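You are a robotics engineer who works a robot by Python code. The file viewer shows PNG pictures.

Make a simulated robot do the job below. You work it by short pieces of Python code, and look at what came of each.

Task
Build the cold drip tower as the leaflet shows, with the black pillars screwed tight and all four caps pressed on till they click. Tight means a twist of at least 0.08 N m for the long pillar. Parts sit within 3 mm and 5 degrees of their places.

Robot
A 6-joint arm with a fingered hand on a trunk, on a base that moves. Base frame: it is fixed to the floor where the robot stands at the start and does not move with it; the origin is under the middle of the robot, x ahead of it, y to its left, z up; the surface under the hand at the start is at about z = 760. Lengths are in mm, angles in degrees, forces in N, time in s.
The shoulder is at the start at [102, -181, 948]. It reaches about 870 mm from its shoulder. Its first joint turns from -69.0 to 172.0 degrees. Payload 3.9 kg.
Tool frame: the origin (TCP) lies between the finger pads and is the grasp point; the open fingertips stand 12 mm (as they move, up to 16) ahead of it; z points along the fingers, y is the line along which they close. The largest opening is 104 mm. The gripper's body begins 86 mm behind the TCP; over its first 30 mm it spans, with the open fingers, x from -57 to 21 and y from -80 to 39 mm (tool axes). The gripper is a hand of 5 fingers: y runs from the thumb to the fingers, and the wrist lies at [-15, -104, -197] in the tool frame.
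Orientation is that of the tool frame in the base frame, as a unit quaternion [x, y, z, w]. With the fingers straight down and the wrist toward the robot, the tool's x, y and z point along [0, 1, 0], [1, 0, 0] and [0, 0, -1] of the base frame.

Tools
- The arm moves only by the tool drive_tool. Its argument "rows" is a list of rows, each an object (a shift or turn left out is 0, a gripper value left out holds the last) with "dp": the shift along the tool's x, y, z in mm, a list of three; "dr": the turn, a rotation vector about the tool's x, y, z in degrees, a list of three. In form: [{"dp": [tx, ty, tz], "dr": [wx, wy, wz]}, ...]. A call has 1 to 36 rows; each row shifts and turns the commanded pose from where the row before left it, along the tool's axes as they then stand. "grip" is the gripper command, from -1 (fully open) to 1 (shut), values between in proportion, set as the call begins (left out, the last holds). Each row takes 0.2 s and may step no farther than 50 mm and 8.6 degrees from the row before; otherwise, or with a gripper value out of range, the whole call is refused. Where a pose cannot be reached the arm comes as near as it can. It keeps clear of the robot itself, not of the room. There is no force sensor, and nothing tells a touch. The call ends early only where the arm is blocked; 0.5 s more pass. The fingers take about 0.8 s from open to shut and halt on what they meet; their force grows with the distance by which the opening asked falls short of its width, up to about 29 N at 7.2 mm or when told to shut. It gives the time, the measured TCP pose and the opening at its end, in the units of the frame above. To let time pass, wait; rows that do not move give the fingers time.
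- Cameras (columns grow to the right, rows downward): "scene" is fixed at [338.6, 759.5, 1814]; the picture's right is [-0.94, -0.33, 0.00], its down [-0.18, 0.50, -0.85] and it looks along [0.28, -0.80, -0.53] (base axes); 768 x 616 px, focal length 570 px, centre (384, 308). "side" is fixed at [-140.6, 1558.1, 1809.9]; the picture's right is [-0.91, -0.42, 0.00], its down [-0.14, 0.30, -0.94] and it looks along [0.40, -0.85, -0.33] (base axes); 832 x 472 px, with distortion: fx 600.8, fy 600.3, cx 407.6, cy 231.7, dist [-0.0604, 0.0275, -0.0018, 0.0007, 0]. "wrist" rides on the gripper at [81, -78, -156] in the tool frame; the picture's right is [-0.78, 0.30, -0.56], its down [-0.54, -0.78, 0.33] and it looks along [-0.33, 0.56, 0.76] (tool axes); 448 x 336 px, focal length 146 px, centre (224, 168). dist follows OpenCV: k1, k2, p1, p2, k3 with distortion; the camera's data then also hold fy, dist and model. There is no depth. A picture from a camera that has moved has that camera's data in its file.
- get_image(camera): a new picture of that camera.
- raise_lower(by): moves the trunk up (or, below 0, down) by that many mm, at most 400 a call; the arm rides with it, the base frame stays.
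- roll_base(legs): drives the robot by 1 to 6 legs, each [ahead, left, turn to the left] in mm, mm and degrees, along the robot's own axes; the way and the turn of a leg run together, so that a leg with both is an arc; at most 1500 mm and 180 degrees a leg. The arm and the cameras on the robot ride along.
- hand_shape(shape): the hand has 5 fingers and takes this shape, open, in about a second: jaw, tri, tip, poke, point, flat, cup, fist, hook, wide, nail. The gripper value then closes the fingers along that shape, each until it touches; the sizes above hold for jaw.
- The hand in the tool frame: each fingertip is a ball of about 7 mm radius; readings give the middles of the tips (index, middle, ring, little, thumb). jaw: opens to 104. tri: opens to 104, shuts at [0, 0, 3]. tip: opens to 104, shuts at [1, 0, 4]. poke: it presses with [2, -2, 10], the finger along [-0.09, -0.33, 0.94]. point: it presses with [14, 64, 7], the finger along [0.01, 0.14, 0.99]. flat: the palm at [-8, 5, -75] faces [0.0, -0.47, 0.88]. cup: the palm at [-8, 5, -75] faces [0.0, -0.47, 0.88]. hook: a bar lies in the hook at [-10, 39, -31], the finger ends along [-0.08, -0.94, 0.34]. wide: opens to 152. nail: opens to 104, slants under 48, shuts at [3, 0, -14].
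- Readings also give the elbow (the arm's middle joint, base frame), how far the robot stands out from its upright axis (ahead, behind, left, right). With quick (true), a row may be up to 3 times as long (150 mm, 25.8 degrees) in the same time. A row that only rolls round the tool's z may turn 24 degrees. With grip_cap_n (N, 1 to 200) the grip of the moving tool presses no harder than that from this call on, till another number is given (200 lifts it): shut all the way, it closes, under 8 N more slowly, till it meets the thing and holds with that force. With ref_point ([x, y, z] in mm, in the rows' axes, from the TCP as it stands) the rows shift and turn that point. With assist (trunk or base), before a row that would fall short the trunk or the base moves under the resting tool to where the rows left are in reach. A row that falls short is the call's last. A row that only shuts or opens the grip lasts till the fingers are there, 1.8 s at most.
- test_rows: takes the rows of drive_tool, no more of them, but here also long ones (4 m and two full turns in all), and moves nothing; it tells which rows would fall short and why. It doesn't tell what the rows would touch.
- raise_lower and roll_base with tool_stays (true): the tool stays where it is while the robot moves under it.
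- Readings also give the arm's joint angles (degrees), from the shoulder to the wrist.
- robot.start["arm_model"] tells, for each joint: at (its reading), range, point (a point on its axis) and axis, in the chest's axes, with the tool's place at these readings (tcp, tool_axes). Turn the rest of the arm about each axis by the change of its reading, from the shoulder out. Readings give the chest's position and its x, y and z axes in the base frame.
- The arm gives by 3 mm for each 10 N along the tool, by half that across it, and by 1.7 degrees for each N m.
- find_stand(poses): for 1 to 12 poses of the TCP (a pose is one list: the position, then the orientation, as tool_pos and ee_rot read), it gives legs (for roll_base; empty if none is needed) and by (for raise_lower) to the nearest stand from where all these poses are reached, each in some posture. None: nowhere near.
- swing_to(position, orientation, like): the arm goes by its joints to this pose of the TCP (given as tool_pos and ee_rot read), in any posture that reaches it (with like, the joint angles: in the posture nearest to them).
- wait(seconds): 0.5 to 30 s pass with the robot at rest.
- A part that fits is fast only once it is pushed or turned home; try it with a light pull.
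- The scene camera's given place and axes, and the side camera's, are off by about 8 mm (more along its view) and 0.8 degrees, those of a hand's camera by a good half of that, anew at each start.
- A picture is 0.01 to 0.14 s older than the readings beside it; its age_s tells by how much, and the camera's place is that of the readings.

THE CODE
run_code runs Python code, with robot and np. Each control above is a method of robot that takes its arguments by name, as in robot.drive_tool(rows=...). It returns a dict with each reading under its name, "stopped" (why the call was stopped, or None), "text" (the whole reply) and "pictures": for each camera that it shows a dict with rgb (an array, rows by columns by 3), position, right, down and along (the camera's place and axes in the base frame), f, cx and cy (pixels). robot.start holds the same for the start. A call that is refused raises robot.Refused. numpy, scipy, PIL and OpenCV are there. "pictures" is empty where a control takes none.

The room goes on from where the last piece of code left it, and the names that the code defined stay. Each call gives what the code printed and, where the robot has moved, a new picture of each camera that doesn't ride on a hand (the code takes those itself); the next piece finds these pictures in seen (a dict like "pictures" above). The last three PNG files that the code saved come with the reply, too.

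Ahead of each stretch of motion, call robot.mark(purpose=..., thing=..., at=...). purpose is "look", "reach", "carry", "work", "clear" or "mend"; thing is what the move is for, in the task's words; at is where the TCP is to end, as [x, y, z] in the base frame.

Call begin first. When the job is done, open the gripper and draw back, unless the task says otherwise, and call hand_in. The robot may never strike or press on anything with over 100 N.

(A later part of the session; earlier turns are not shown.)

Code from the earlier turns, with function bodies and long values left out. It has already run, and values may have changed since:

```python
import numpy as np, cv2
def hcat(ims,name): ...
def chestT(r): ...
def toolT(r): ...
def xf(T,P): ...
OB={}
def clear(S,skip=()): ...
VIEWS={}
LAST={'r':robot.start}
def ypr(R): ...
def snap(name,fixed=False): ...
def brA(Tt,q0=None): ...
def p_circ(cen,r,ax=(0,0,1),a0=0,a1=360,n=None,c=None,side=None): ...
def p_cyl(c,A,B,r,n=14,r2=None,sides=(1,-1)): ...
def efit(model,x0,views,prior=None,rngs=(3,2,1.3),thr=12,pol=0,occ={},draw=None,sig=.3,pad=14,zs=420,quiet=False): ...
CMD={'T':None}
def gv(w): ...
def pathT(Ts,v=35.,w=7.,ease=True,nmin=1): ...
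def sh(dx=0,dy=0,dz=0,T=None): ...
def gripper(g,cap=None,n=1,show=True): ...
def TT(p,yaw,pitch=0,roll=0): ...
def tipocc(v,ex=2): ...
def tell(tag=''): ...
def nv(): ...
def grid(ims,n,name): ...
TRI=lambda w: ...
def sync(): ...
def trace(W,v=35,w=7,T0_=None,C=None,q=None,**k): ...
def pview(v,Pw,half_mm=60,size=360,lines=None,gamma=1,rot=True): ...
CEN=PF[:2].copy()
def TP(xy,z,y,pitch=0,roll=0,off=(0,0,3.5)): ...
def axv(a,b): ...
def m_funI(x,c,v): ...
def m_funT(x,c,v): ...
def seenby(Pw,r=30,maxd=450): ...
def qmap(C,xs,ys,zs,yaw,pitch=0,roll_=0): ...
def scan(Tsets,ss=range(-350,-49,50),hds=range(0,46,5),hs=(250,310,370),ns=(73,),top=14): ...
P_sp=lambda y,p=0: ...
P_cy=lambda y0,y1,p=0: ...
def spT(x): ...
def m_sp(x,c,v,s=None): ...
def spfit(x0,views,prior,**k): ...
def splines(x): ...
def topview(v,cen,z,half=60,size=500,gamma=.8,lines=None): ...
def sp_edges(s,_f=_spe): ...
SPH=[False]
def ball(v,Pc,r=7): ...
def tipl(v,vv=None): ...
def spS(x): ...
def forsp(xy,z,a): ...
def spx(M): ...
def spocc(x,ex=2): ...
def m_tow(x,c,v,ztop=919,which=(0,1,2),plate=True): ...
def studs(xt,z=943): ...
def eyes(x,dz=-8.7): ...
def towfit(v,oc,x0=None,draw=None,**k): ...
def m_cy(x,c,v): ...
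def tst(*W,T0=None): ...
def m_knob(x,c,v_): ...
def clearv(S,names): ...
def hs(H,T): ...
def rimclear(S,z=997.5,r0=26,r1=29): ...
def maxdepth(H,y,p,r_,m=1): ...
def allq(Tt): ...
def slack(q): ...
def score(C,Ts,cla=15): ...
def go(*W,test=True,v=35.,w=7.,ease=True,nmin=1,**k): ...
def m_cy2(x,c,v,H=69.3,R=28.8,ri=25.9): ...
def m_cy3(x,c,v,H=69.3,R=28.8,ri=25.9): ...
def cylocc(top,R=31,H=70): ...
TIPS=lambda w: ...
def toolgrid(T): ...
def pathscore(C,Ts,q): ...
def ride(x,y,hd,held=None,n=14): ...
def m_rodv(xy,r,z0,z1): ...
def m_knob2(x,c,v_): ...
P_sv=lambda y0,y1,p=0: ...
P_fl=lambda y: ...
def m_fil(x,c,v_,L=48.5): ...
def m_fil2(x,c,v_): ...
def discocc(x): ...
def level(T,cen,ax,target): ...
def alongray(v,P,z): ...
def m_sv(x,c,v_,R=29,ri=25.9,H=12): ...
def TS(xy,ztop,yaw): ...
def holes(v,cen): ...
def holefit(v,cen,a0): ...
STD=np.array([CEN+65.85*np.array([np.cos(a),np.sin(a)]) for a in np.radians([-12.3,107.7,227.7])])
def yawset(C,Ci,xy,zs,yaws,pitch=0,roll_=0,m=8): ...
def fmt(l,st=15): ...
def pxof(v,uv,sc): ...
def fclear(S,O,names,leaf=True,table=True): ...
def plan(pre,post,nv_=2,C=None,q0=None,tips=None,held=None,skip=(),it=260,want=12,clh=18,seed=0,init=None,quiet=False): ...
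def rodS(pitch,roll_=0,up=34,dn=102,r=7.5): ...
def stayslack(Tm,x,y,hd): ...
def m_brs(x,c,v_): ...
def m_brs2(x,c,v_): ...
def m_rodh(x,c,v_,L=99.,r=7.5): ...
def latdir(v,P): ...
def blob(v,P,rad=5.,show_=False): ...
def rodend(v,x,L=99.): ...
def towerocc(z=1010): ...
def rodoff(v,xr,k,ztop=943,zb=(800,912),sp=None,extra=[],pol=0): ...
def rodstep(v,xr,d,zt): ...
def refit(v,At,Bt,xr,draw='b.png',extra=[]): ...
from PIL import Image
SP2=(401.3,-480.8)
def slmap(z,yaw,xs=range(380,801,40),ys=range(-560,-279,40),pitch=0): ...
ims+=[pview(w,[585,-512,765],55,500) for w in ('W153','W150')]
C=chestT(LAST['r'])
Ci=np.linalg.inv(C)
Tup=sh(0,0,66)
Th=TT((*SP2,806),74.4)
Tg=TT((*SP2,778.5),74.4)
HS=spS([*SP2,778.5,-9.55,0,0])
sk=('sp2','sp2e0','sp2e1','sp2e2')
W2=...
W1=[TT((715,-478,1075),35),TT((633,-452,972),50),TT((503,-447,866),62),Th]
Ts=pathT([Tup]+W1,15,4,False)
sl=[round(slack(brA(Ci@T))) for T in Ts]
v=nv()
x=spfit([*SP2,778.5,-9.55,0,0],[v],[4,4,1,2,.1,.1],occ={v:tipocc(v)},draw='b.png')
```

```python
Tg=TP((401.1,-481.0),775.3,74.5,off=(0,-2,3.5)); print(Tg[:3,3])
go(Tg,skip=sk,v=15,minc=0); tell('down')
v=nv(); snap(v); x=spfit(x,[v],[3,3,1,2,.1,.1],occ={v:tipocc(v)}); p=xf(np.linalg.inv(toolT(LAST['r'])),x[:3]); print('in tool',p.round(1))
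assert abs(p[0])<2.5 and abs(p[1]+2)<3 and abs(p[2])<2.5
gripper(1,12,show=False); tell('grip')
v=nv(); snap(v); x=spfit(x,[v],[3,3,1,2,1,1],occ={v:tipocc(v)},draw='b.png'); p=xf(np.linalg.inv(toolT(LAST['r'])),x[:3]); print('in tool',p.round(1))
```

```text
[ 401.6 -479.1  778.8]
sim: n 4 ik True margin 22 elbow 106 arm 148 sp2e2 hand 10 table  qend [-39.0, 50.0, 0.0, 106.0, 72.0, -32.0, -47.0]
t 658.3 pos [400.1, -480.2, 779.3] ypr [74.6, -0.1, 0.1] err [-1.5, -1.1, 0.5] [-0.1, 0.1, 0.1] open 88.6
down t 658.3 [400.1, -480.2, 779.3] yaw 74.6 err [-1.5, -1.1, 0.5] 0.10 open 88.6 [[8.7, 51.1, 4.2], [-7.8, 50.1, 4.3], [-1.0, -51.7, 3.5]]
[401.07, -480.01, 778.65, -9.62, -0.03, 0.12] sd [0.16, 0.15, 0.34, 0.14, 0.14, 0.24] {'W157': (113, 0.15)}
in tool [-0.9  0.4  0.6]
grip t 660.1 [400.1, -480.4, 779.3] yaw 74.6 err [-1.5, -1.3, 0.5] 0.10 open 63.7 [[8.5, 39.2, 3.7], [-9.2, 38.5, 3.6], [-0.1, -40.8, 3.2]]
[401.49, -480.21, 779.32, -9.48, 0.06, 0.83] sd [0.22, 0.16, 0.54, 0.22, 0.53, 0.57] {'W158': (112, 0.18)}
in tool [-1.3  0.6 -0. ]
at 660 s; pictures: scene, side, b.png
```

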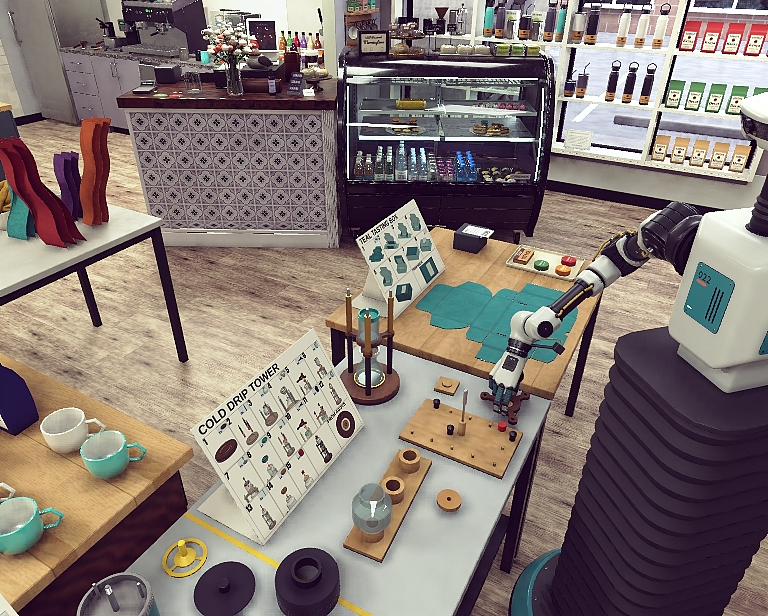

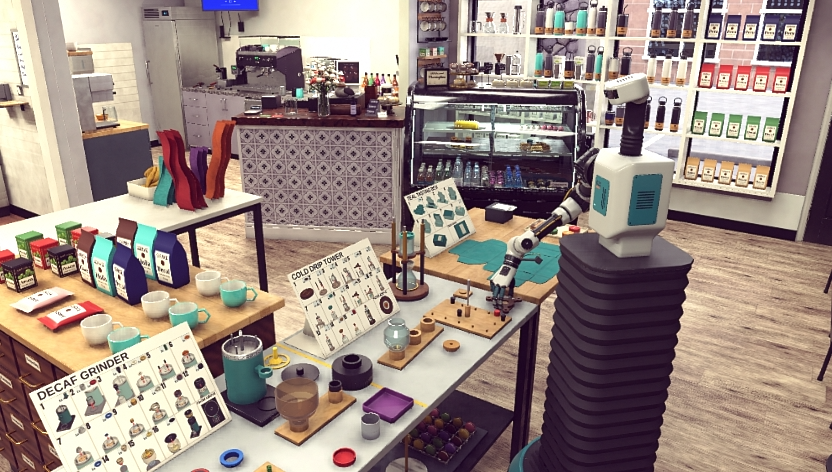

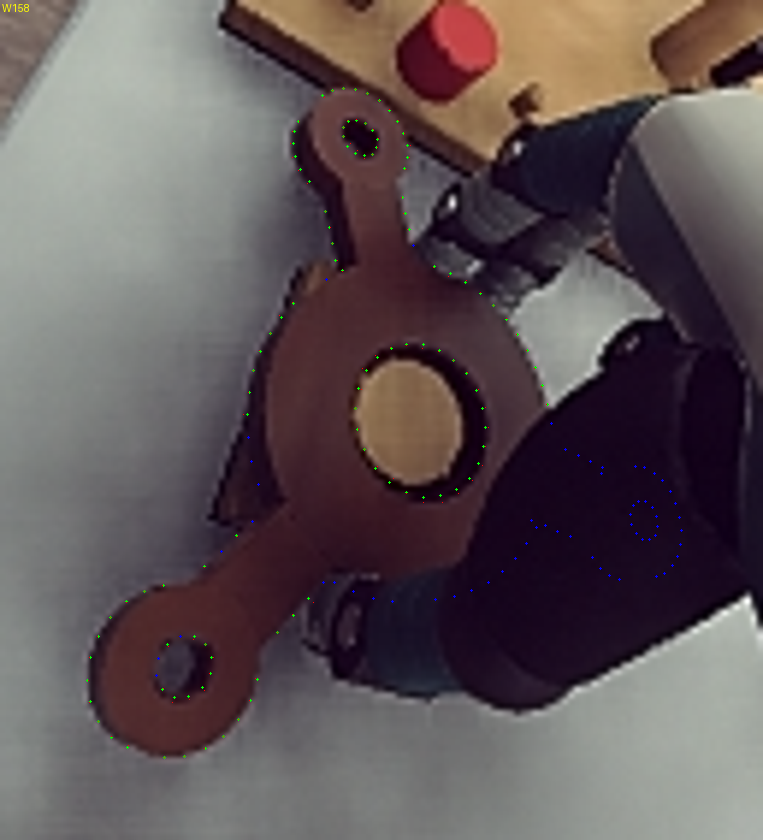

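```python
T=toolT(LAST['r']); xs0=x.copy(); xs0[4:]=0; SinT=np.linalg.inv(T)@spT(xs0); HS=spS(xs0); HS[:,:3]=xf(np.linalg.inv(T),HS[:,:3])
for k in sk: OB.pop(k)
OB['spst']=[401.3,-480.5,42,770.]; OB['spst1']=[585,-512,42,770.]
Tp=forsp(CEN,1085,-12.3-120); print(Tp[:3,3].round(1),ypr(Tp[:3,:3]).round(1))
robot.mark(purpose='carry',thing='second spider',at=forsp(CEN,1047.5,-132.3)[:3,3].round(1).tolist())
go(sh(0,0,22),v=10,check=False); tell('lift')
Wc=[TT((550,-462,874),35),TT((610,-445,960),14),TT((712,-441,1090),-20),sh(0,0,10,Tp),Tp]
Ts=pathT([CMD['T']]+Wc,15,4,False); sl=[round(slack(brA(Ci@T))) for T in Ts]; print(sl); assert min(sl)>6
cl=[clear(hs(HS,T)) for T in Ts]; print([(round(c[0]),c[1]) for c in cl[::3]])
go(*Wc,held=HS,v=35); tell('hover')
v=nv(); snap(v,True)
x0=spx(toolT(LAST['r'])@SinT); print(x0.round(1))
x=spfit(x0,[v,v+'S',v+'D'],[2,2,2,2,2,2],occ={v:tipocc(v)},draw='b.png')
Image.fromarray(VIEWS[v][1]['rgb']).resize((1344,1008),Image.LANCZOS).save('a.png')
```

```text
[ 796.1 -440.8 1085. ] [-48.2  -0.1   0.1]
t 661.4 pos [403.0, -482.0, 800.4] ypr [74.6, -0.1, 0.1] err [1.4, -2.9, -0.4] [-0.1, 0.1, 0.1] open 63.8
lift t 661.4 [403.0, -482.0, 800.4] yaw 74.6 err [1.4, -2.9, -0.4] 0.10 open 63.8 [[8.5, 39.2, 3.7], [-9.2, 38.5, 3.6], [-0.1, -40.8, 3.2]]
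[12, 12, 12, 13, 14, 14, 16, 17, 19, 21, 23, 26, 27, 27, 27, 27, 27, 27, 27, 27, 28, 28, 29, 29, 30, 27, 24, 21, 19, 18, 18, 19, 19, 20, 22, 24, 26, 23]
[(11, 'red'), (36, 'spst'), (55, 'spst'), (55, 'k1'), (83, 'k1'), (105, 'needle'), (95, 'eB'), (71, 'bA'), (46, 'bA'), (31, 'bAs'), (27, 'bBs'), (22, 'bBs'), (19, 'bAs')]
sim: n 20 ik True margin 18 elbow 44 arm 158 bAs hand 22 spst held 10 bCs qend [57.0, 24.0, 0.0, 44.0, -20.0, -87.0, 63.0]
t 666.5 pos [796.2, -441.0, 1084.8] ypr [-48.5, -0.1, 0.0] err [0.1, -0.2, -0.2] [-0.1, 0.0, -0.3] open 63.3
hover t 666.5 [796.2, -441.0, 1084.8] yaw -48.5 err [0.1, -0.2, -0.2] -0.30 open 63.3 [[8.5, 39.2, 3.7], [-9.2, 38.5, 3.6], [-0.1, -40.8, 3.2]]
[ 795.6 -442.3 1084.8 -132.6    0.     0.1]
[796.24, -441.1, 1083.57, -131.63, 0.77, 0.19] sd [0.14, 0.18, 0.2, 0.17, 0.22, 0.23] {'W159': (115, 0.26), 'W159S': (165, 0.26), 'W159D': (139, 0.26)}
at 667 s; pictures: scene, side, b.png, a.png
```

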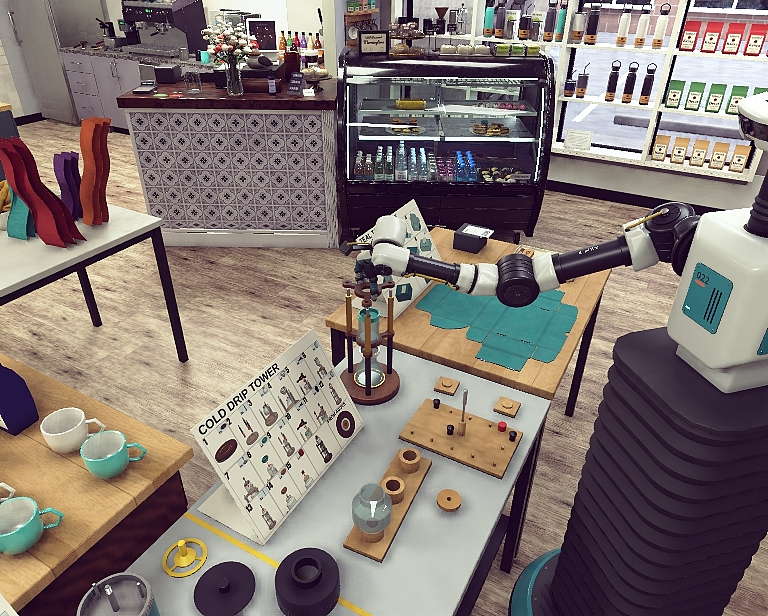

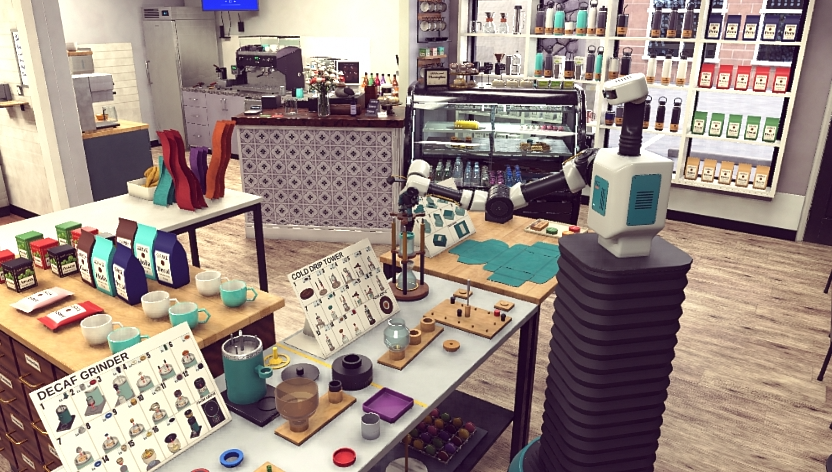

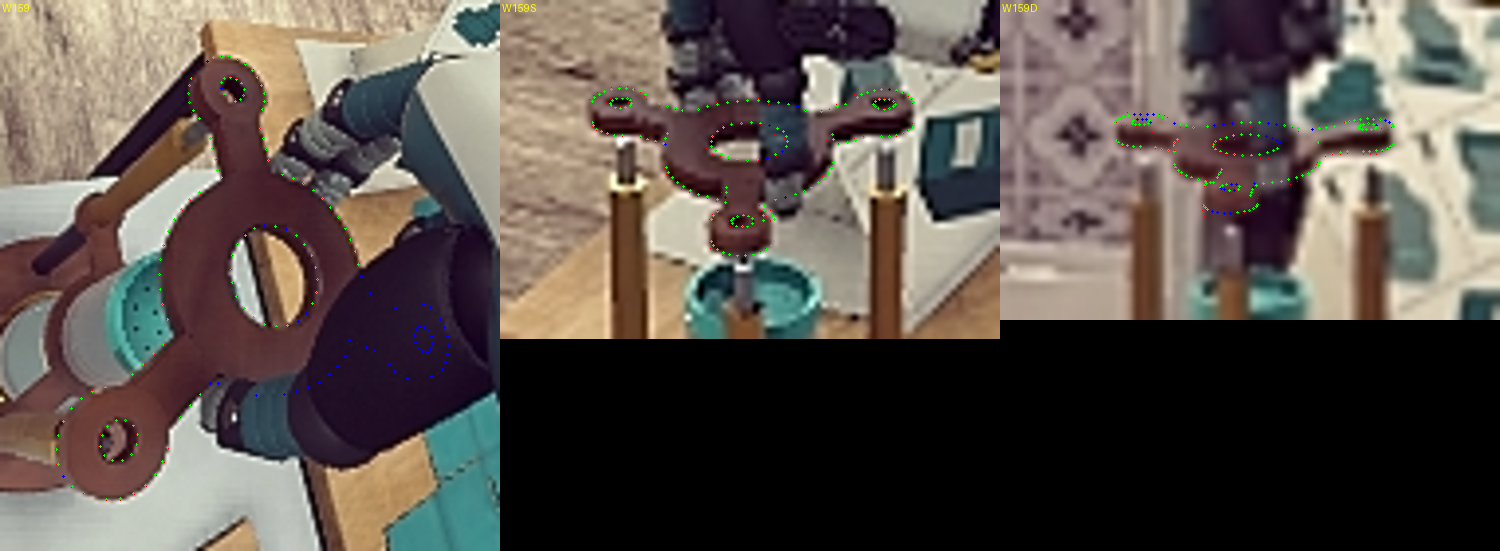

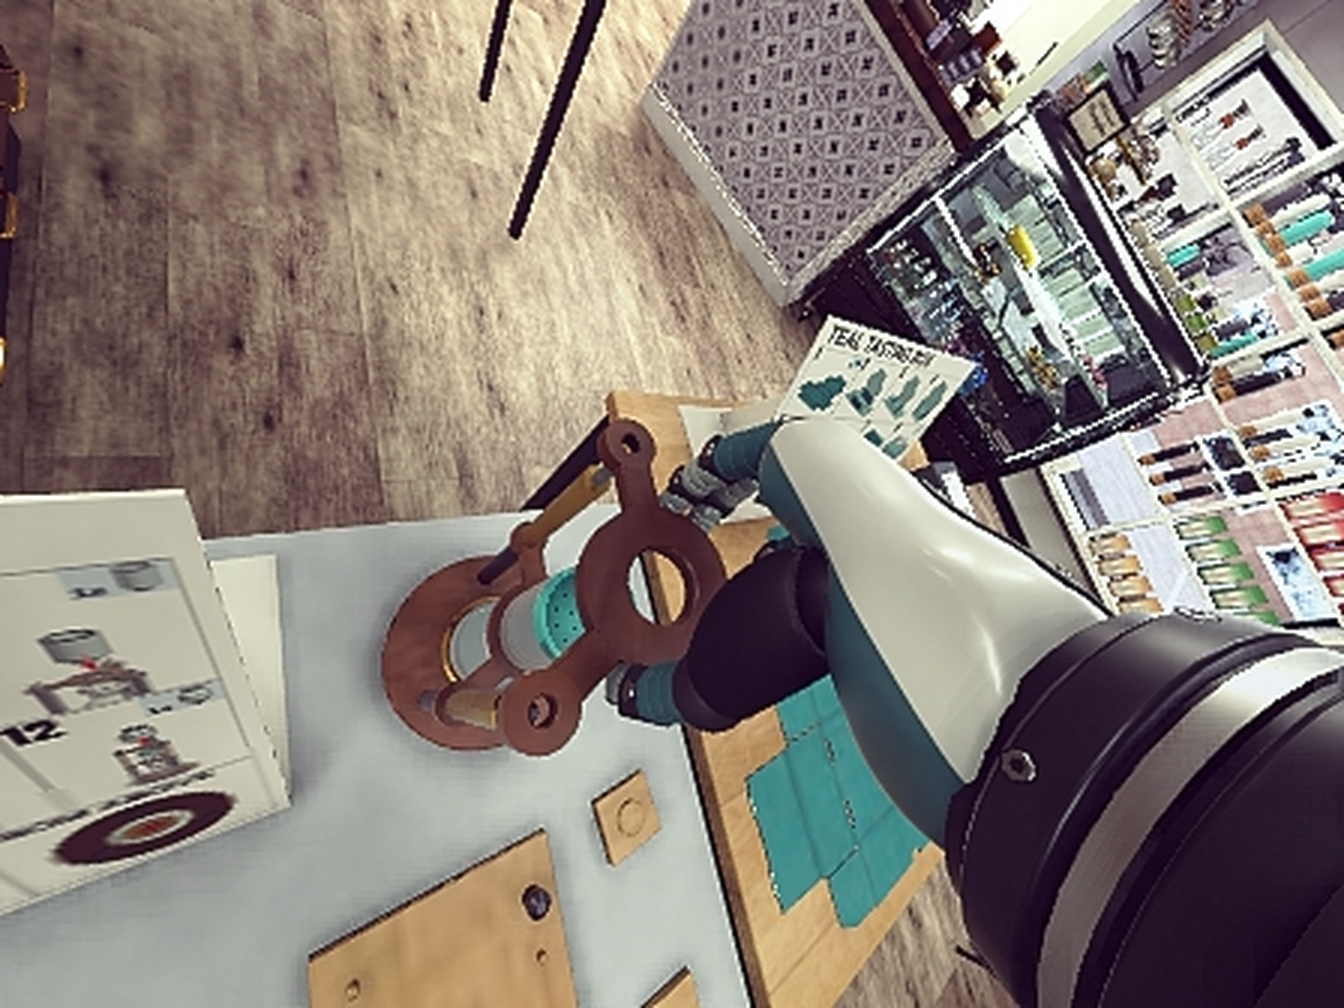

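```python
def m_bp(y,c,v_):
    f=np.array([y[0]-y[2],y[1]-y[3],927.]); t=np.array([y[0],y[1],1063.]); P=lambda z:f+(t-f)*(z-927)/136
    return [p_cyl(c,P(940),P(1034),7.5,30),p_cyl(c,P(1046),P(1057),4,4)]
def spoff(v,xj,draw=None):
    rows=[];rhs=[]; ims=[]
    for w,wt,ks in ((v,1/.3,(0,1)),(v+'S',1/.3,(0,1,2)),(v+'D',1/.7,(0,1,2))):
        xs=spfit(xj,[w],[1.5,1.5,1,.3 if w!=v else 1,.2,.2],occ={w:tipocc(v)} if w==v else {},quiet=True); E=eyes(xs)
        for k in ks:
            e=E[np.argmin(np.linalg.norm(E[:,:2]-STD[k],axis=1))]
            oc=np.vstack([spocc(xs,1),towerocc()]+([tipocc(v)] if w==v else []))
            y=efit(m_bp,[*STD[k],0,0],[w],prior=[2,2,.5,.5],thr=8,rngs=(2.5,1.5,1.2),occ={w:oc},quiet=True)
            u=latdir(w,np.array([*STD[k],1063.])); o=(e[:2]-y[:2])@u; rr=e[:2]-xs[:2]
            rows.append(np.r_[u,np.radians(1)*(u@[-rr[1],rr[0]])]*wt); rhs.append(o*wt)
            print('  ',w,'CAB'[k],'dir %.0f'%np.degrees(np.arctan2(u[1],u[0])),'off %.2f'%o,'pillar',y.round(1),'eye',e.round(1))
    A=np.array(rows); b=np.array(rhs); d=np.linalg.lstsq(A,b,rcond=None)[0]; print('  offset',d.round(2),'res',(b-A@d).round(1),'sd',np.sqrt(np.diag(np.linalg.inv(A.T@A))).round(2)); return d
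d=spoff(v,x)
grid([pview(v,[*STD[0],1063],35,500),pview(v,[*STD[1],1063],35,500),pview(v,[*STD[1],1000],75,500)]+[pview(v+'S',[*STD[k],1063],30,500) for k in range(3)],3,'a.png')
```

```text
W159 C dir -156 off -2.20 pillar [ 856.3 -451.1   -0.1   -0.1] eye [ 860.2 -454.5 1074.4]
   W159 A dir 146 off -0.93 pillar [ 775.6 -376.3    0.1   -0.2] eye [ 775.3 -378.5 1075.2]
   W159S C dir -157 off -2.51 pillar [ 859.6 -455.5   -0.4   -0.2] eye [ 861.5 -453.6 1074.5]
   W159S A dir -159 off -2.04 pillar [ 774.9 -378.8    0.2    0.1] eye [ 776.6 -377.6 1074.8]
   W159S B dir -162 off -2.83 pillar [ 750.9 -490.9    0.1    0. ] eye [ 753.2 -489.1 1076.3]
   W159D C dir -154 off -2.92 pillar [ 858.6 -456.4   -0.7   -0.2] eye [ 860.5 -453.7 1070.5]
   W159D A dir -155 off -1.89 pillar [ 774.4 -379.7   -0.1   -0. ] eye [ 775.6 -378.  1077.5]
   W159D B dir -156 off -2.65 pillar [ 750.1 -490.8   -0.4   -0.2] eye [ 752.3 -489.4 1071.8]
  offset [2.1 1.1 0.3] res [ 1.2  0.1  0.1 -0.1 -1.1 -0.5  0.2 -0.2] sd [0.2 0.4 0.2]
at 667 s; pictures: a.png
```

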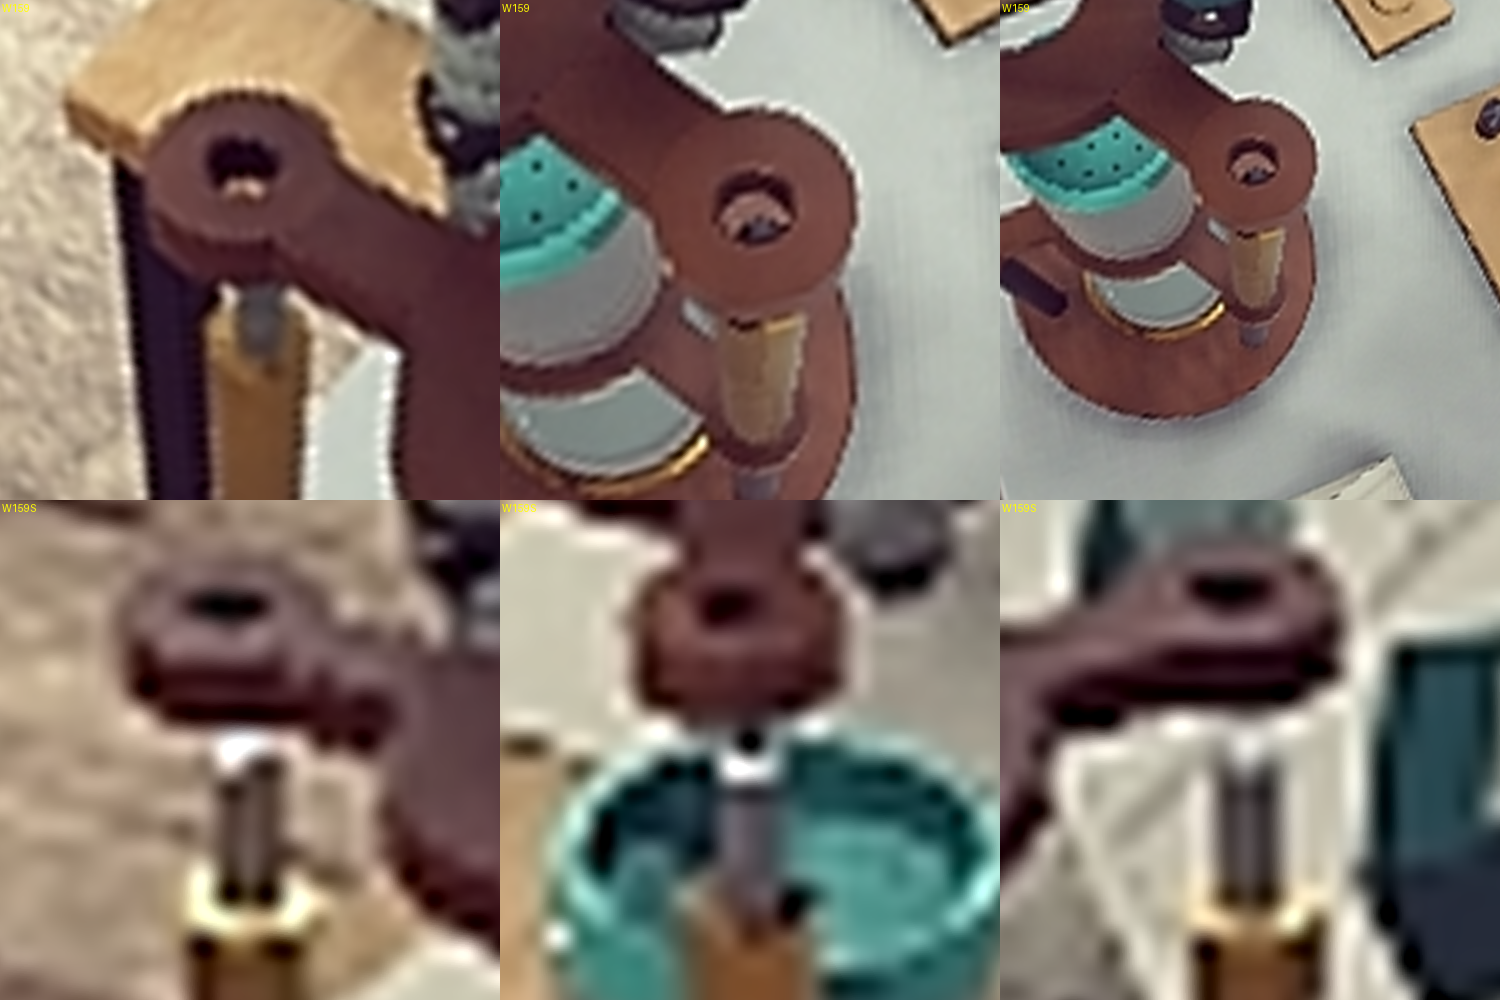

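```python
def spstep(x,d,zt):
    Mn=spT([x[0]-d[0],x[1]-d[1],zt,x[3]-d[2],0,0])@np.linalg.inv(spT(x)); return Mn@CMD['T']
SinT=np.linalg.inv(toolT(LAST['r']))@spT(x)
go(spstep(x,d,1075.),check=False,v=5,w=1); tell()
v=nv(); snap(v,True); x=spfit(spx(toolT(LAST['r'])@SinT),[v,v+'S',v+'D'],[2,2,2,2,2,2],occ={v:tipocc(v)}); d=spoff(v,x)
grid([pview(v,[*STD[0],1063],35,500),pview(v,[*STD[1],1063],20,500),pview(v,[*STD[1],1000],75,500)]+[pview(v+'S',[*STD[k],1063],30,500) for k in range(3)],3,'a.png')
```

```text
t 667.5 pos [793.2, -442.4, 1075.5] ypr [-48.4, 0.1, 0.8] err [-0.8, -0.5, -0.9] [0.2, 0.1, 0.1] open 63.3
 t 667.5 [793.2, -442.4, 1075.5] yaw -48.4 err [-0.8, -0.5, -0.9] 0.10 open 63.3 [[8.5, 39.2, 3.7], [-9.2, 38.5, 3.6], [-0.1, -40.8, 3.2]]
[794.18, -444.22, 1074.96, -131.64, -0.22, 0.08] sd [0.14, 0.19, 0.23, 0.16, 0.23, 0.27] {'W160': (114, 0.23), 'W160S': (160, 0.33), 'W160D': (150, 0.33)}
   W160 C dir -154 off 0.37 pillar [ 856.4 -453.     0.    -0.1] eye [ 858.3 -457.6 1067.1]
   W160 A dir 148 off 0.42 pillar [ 775.4 -379.    -0.1    0. ] eye [ 773.3 -381.6 1066.5]
   W160S C dir -157 off 0.23 pillar [ 859.6 -455.5   -0.3   -0.2] eye [ 859.7 -456.3 1066.6]
   W160S A dir -159 off 0.54 pillar [ 774.9 -378.8    0.2    0. ] eye [ 774.9 -380.2 1065.9]
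   W160S B dir -162 off -0.43 pillar [ 750.7 -490.9    0.     0. ] eye [ 751.4 -491.7 1066.4]
   W160D C dir -154 off -0.71 pillar [ 858.7 -456.4   -0.5   -0.2] eye [ 859.9 -457.2 1066.2]
   W160D A dir -155 off 0.35 pillar [ 774.4 -379.7   -0.    -0. ] eye [ 774.8 -381.4 1065.9]
   W160D B dir -156 off -0.71 pillar [ 750.  -490.8   -0.4   -0.2] eye [ 751.7 -493.  1065.8]
  offset [-0.2 -0.   0.3] res [ 1.4  0.2  0.8  0.1 -1.5 -1.  -0.2 -1.1] sd [0.2 0.4 0.2]
at 668 s; pictures: scene, side, a.png
```

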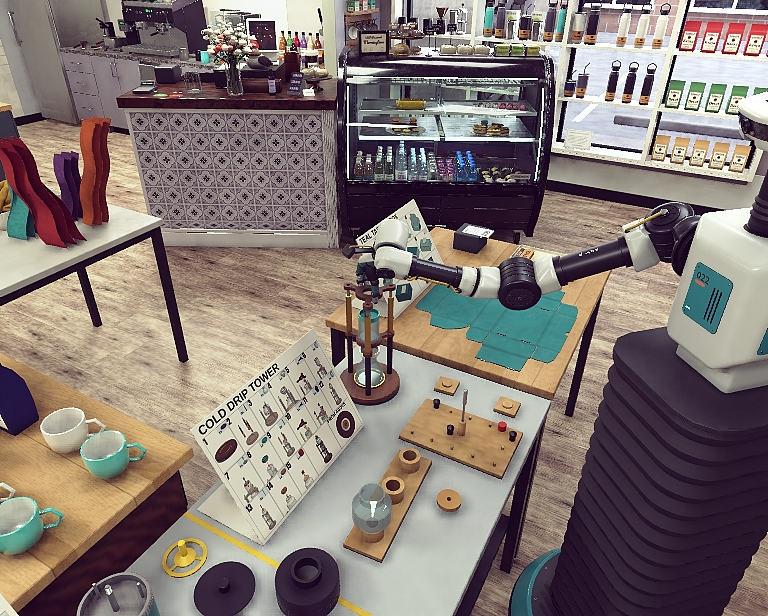

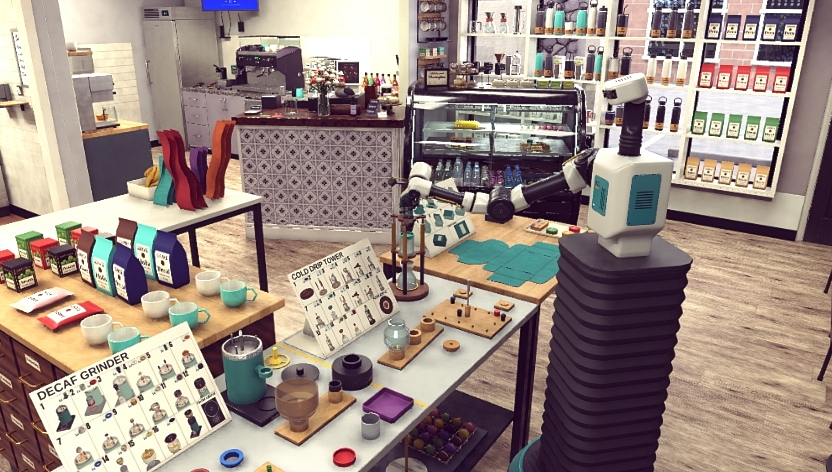

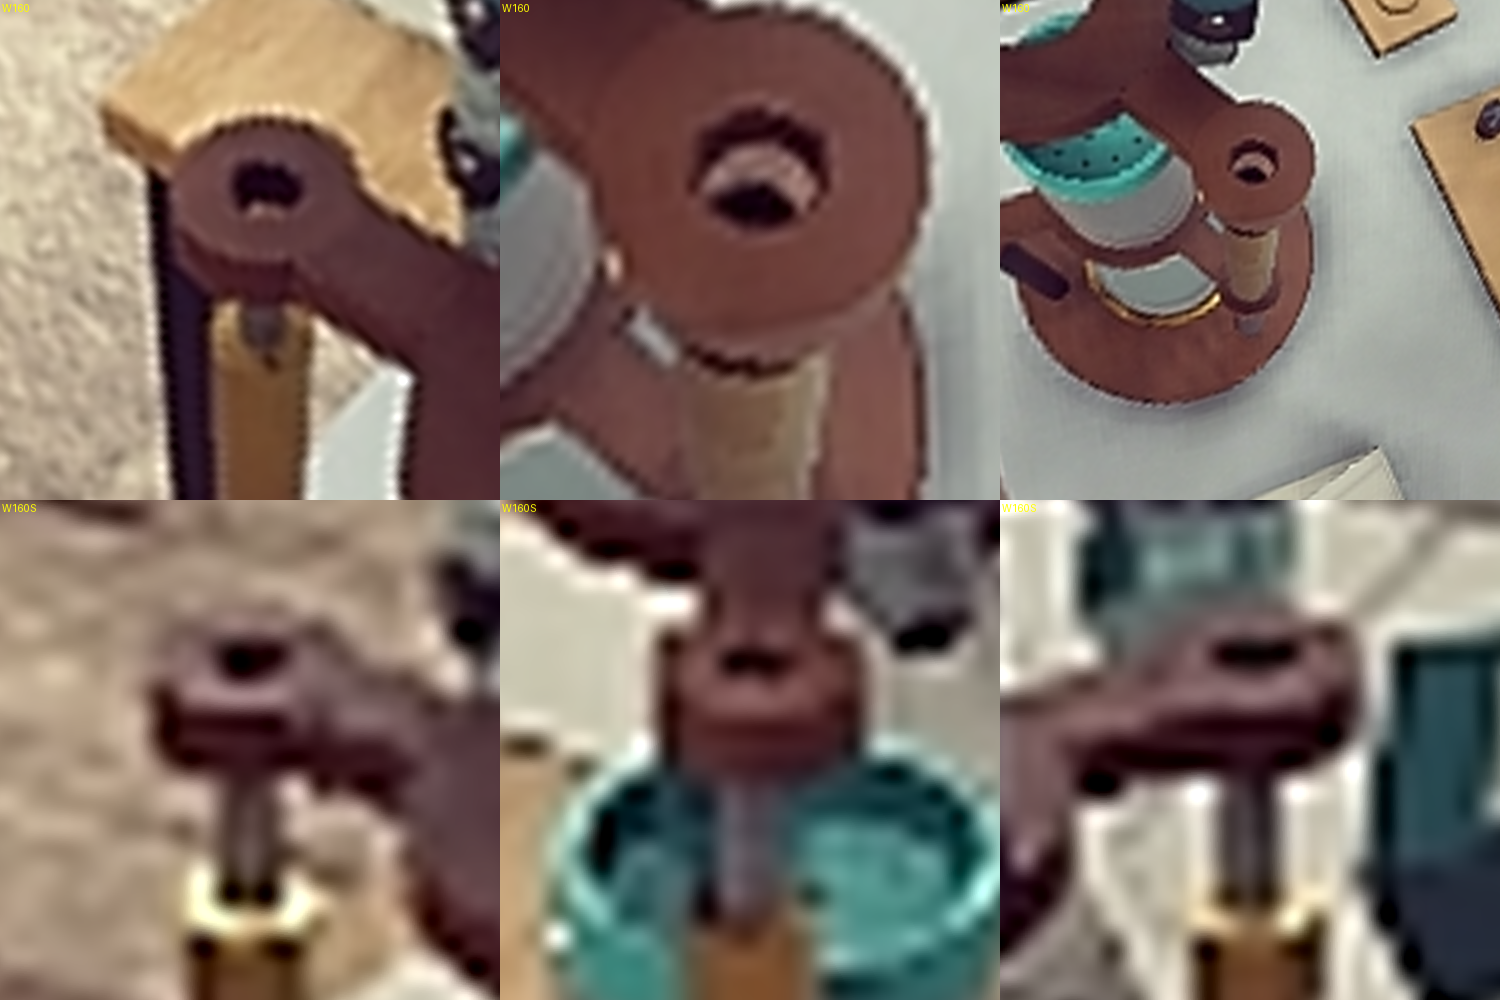

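```python
SinT=np.linalg.inv(toolT(LAST['r']))@spT(x)
T1=spstep(x,np.array([-.2,0,.35]),x[2]-2); go(T1,sh(0,0,-9,T1),check=False,v=3,w=1); tell()
v=nv(); snap(v,True); x=spfit(spx(toolT(LAST['r'])@SinT),[v,v+'S',v+'D'],[2,2,2,2,2,2],occ={v:tipocc(v)}); print(xf(np.linalg.inv(toolT(LAST['r'])),x[:3]).round(1),SinT[:3,3].round(1))
grid([pview(v,[*STD[0],1063],35,500),pview(v,[*STD[1],1063],20,500),pview(v,[*STD[1],1000],75,500)]+[pview(v+'S',[*STD[k],1063],30,500) for k in range(3)],3,'a.png')
```

```text
t 669.0 pos [794.0, -442.6, 1065.9] ypr [-48.9, -0.1, 0.8] err [-0.2, -0.7, 0.5] [0.1, 0.0, -0.0] open 63.3
 t 669.0 [794.0, -442.6, 1065.9] yaw -48.9 err [-0.2, -0.7, 0.5] -0.02 open 63.3 [[8.5, 39.2, 3.7], [-9.2, 38.5, 3.6], [-0.1, -40.8, 3.2]]
[793.96, -443.05, 1064.7, -132.26, 0.24, -0.3] sd [0.13, 0.19, 0.22, 0.15, 0.23, 0.23] {'W161': (115, 0.24), 'W161S': (159, 0.34), 'W161D': (150, 0.24)}
[-0.3  0.3  1.2] [-0.5  2.   0.5]
at 669 s; pictures: scene, side, a.png
```

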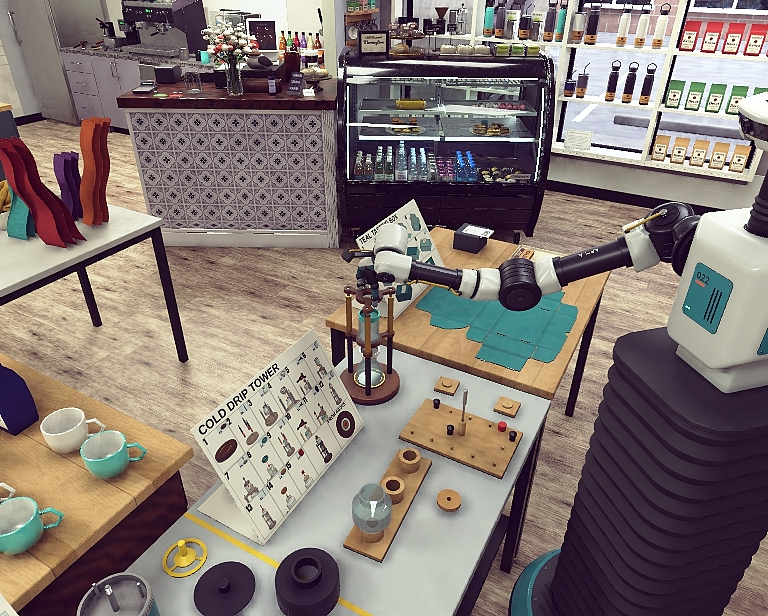

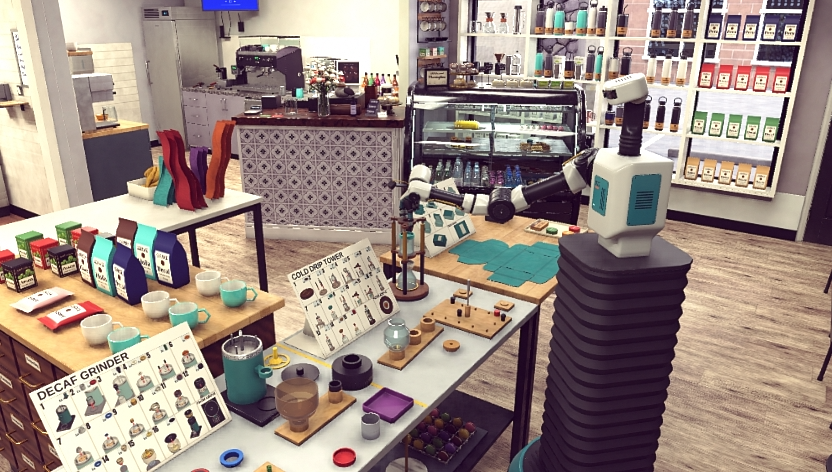

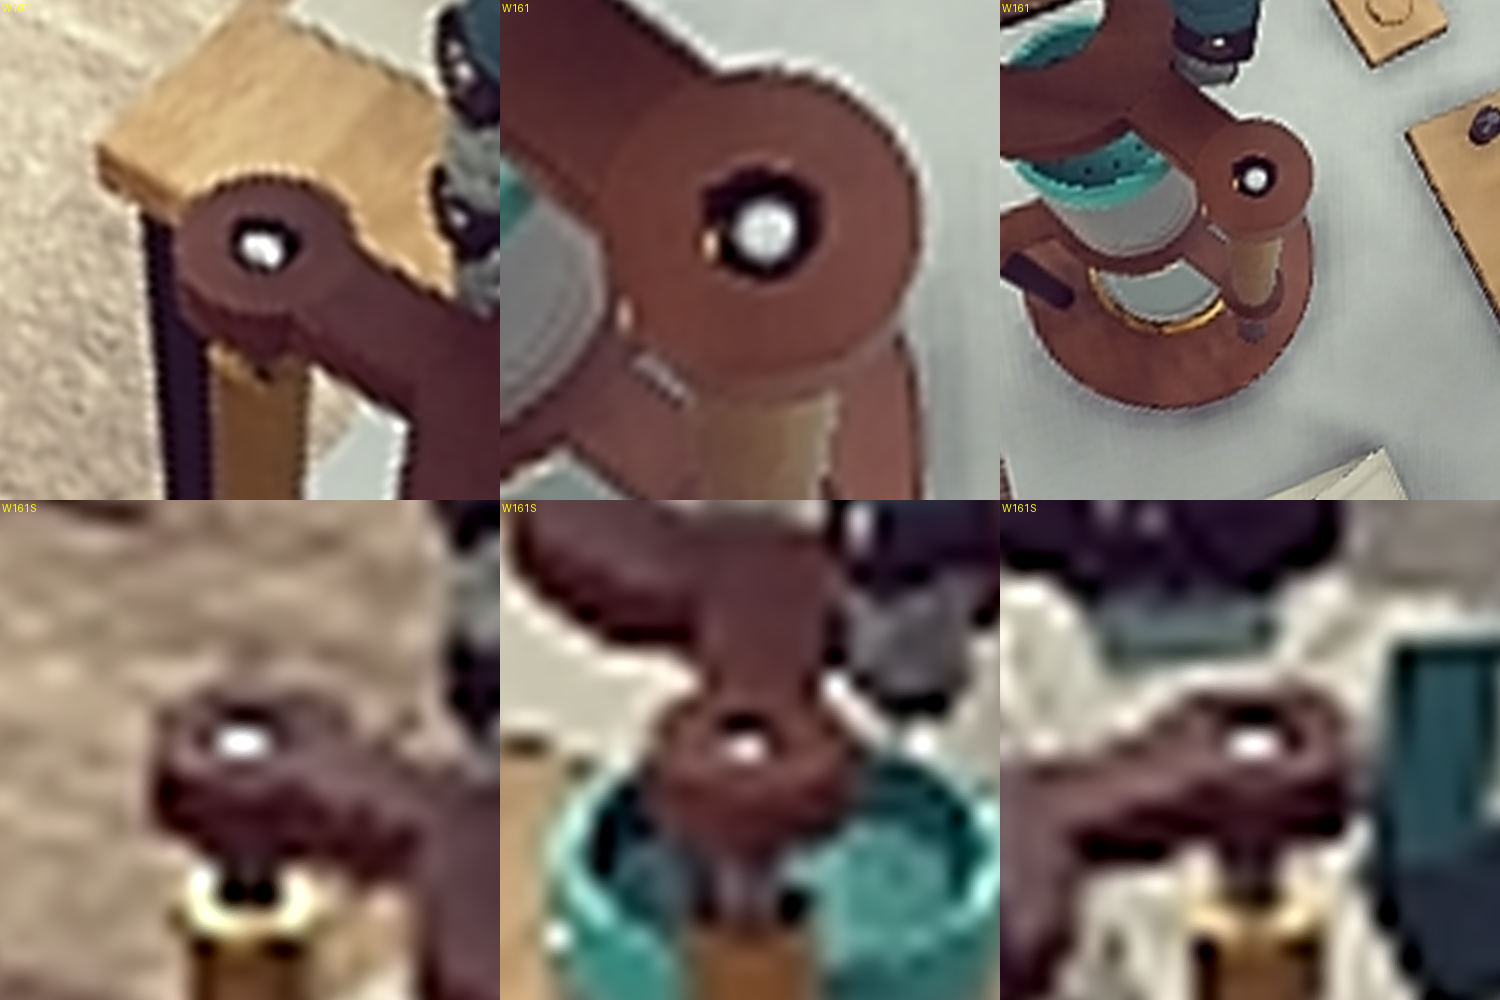

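```python
go(sh(0.2,0.3,-19),check=False,v=5); tell()
v=nv(); snap(v,True); x=spfit(spx(toolT(LAST['r'])@SinT),[v,v+'S',v+'D'],[2,2,2,2,2,2],occ={v:tipocc(v)}); print(xf(np.linalg.inv(toolT(LAST['r'])),x[:3]).round(1))
grid([pview(v,[*STD[0],1050],35,500),pview(v,[*STD[1],1050],30,500),pview(v+'D',[*CEN,1040],90,500)]+[pview(v+'S',[*STD[k],1050],30,500) for k in range(3)],3,'a.png')
```

```text
t 670.5 pos [794.1, -443.3, 1050.6] ypr [-48.9, 0.1, 0.9] err [-0.3, -1.7, 4.2] [0.1, -0.2, -0.0] open 63.3
 t 670.5 [794.1, -443.3, 1050.6] yaw -48.9 err [-0.3, -1.7, 4.2] -0.02 open 63.3 [[8.8, 38.1, 4.5], [-9.2, 38.5, 3.6], [-0.1, -40.8, 3.2]]
[794.34, -441.16, 1051.18, -132.22, -0.44, 0.74] sd [0.14, 0.2, 0.24, 0.2, 0.28, 0.31] {'W162': (115, 0.23), 'W162S': (154, 0.29), 'W162D': (133, 0.31)}
[ 1.6 -1.5 -0.6]
at 671 s; pictures: scene, side, a.png
```

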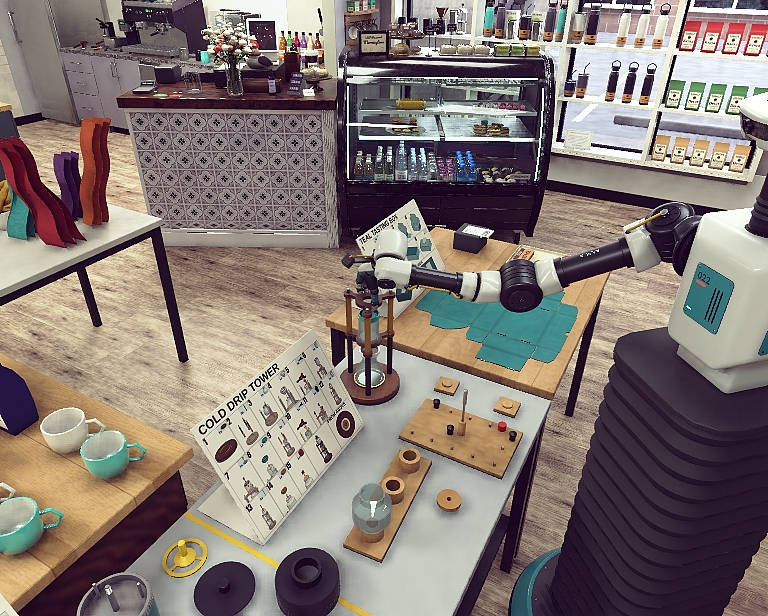

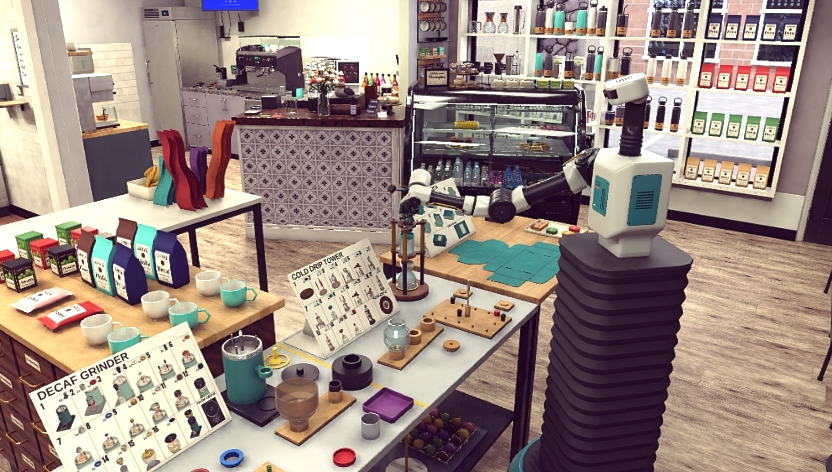

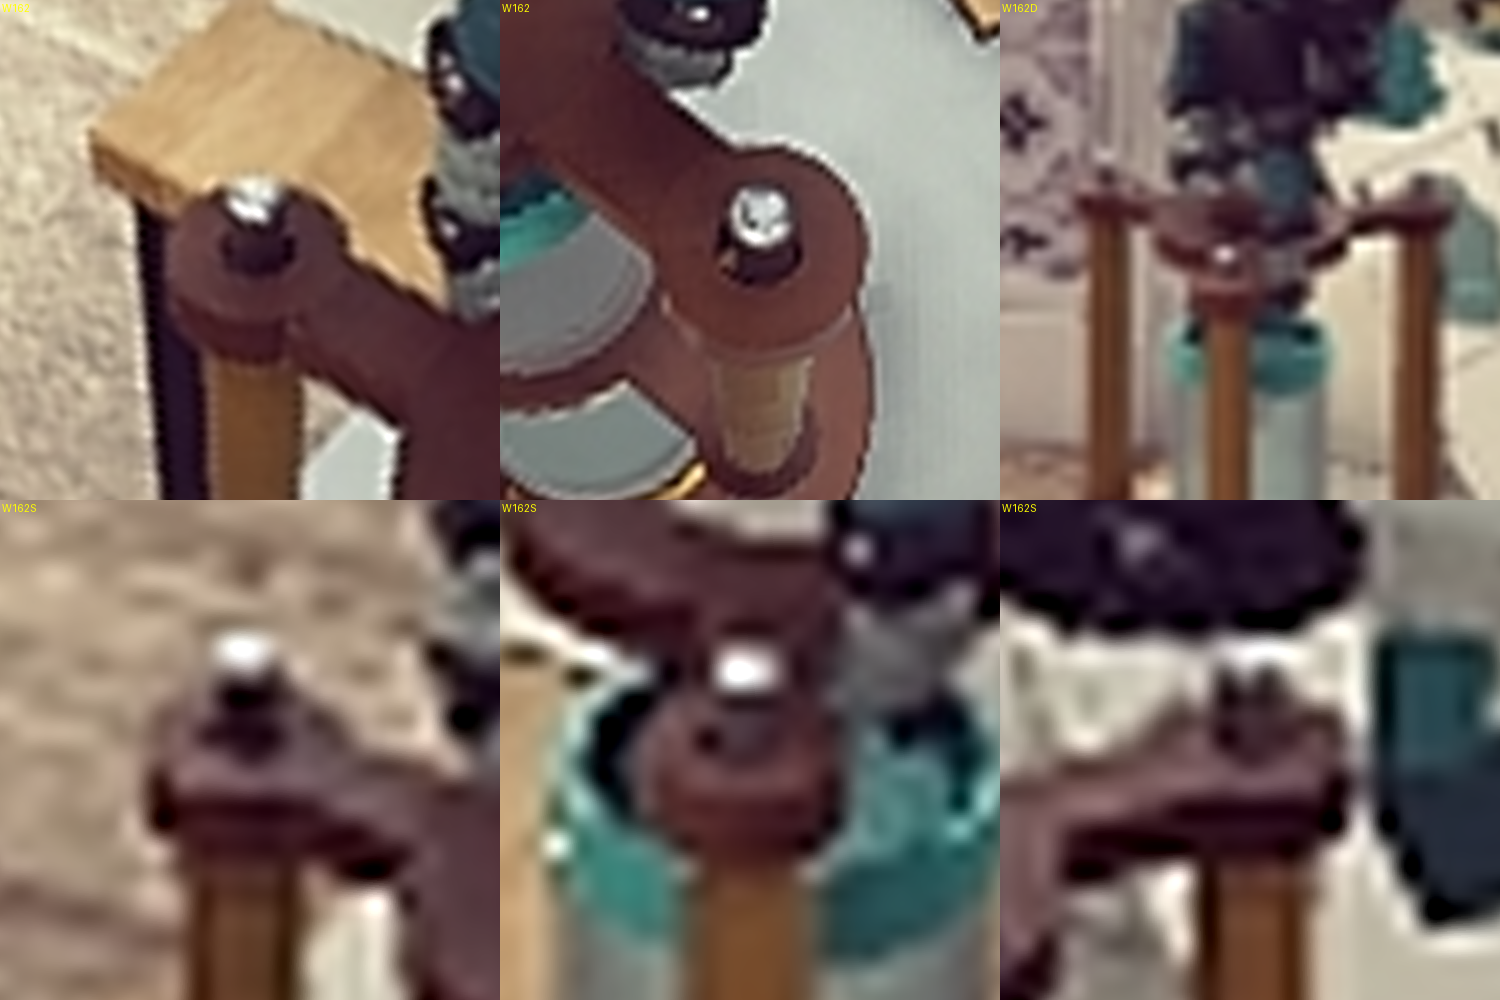

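```python
def circ(c,r,n=60): return np.array([[c[0]+r*np.cos(a),c[1]+r*np.sin(a),c[2]] for a in np.linspace(0,2*np.pi,n)])
ims=[]
for w in ('W156S',v+'S'):
    for k in range(3): ims.append(pview(w,[*STD[k],1045],28,500))
grid(ims,3,'a.png')
ims=[]
for w in ('W156D',v+'D'):
    for k in range(3): ims.append(pview(w,[*STD[k],1045],28,500))
grid(ims,3,'b.png')
def m_sh(y,c,v_):
    t=np.array([y[0],y[1],y[2]]); s=np.array([y[0],y[1],y[3]])
    return [p_cyl(c,t-[0,0,60],t-[0,0,4],7.5,24),p_circ(t,7.5,c=c,side='far',a1=90,n=10),p_cyl(c,t+[0,0,10],s-[0,0,4],4,4),p_circ(s,3.4,c=c,side='far',a1=80,n=6)]
for k in range(3): efit(m_sh,[*STD[k],1040,1063],['W156S','W156D'],prior=[.5,.5,4,4],thr=8,rngs=(2,1.5,1.2))
for w in (v,v+'S',v+'D'): spfit(x,[w],[.3,.3,4,.5,1,1],occ={v:tipocc(v)})
```

```text
[859.65, -456.28, 1035.46, 1057.81] sd [0.36, 0.74, 1.16, 0.68] {'W156S': (72, 0.17), 'W156D': (69, 0.18)}
[774.92, -379.61, 1041.93, 1062.36] sd [0.4, 0.84, 0.8, 0.78] {'W156S': (72, 0.18), 'W156D': (72, 0.14)}
[750.48, -490.95, 1034.87, 1057.96] sd [0.33, 0.79, 1.07, 0.85] {'W156S': (72, 0.11), 'W156D': (72, 0.19)}
[794.08, -441.44, 1050.58, -132.29, -0.6, 0.73] sd [0.15, 0.28, 0.6, 0.28, 0.55, 0.7] {'W162': (115, 0.2)}
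[795.6, -441.08, 1051.48, -132.65, -0.31, 0.53] sd [0.31, 0.47, 0.37, 0.33, 0.35, 0.31] {'W162S': (151, 0.17)}
[794.36, -441.14, 1053.37, -133.31, -1.84, 5.84] sd [0.35, 0.43, 0.45, 0.89, 0.72, 0.74] {'W162D': (147, 0.52)}
at 671 s; pictures: a.png, b.png
```

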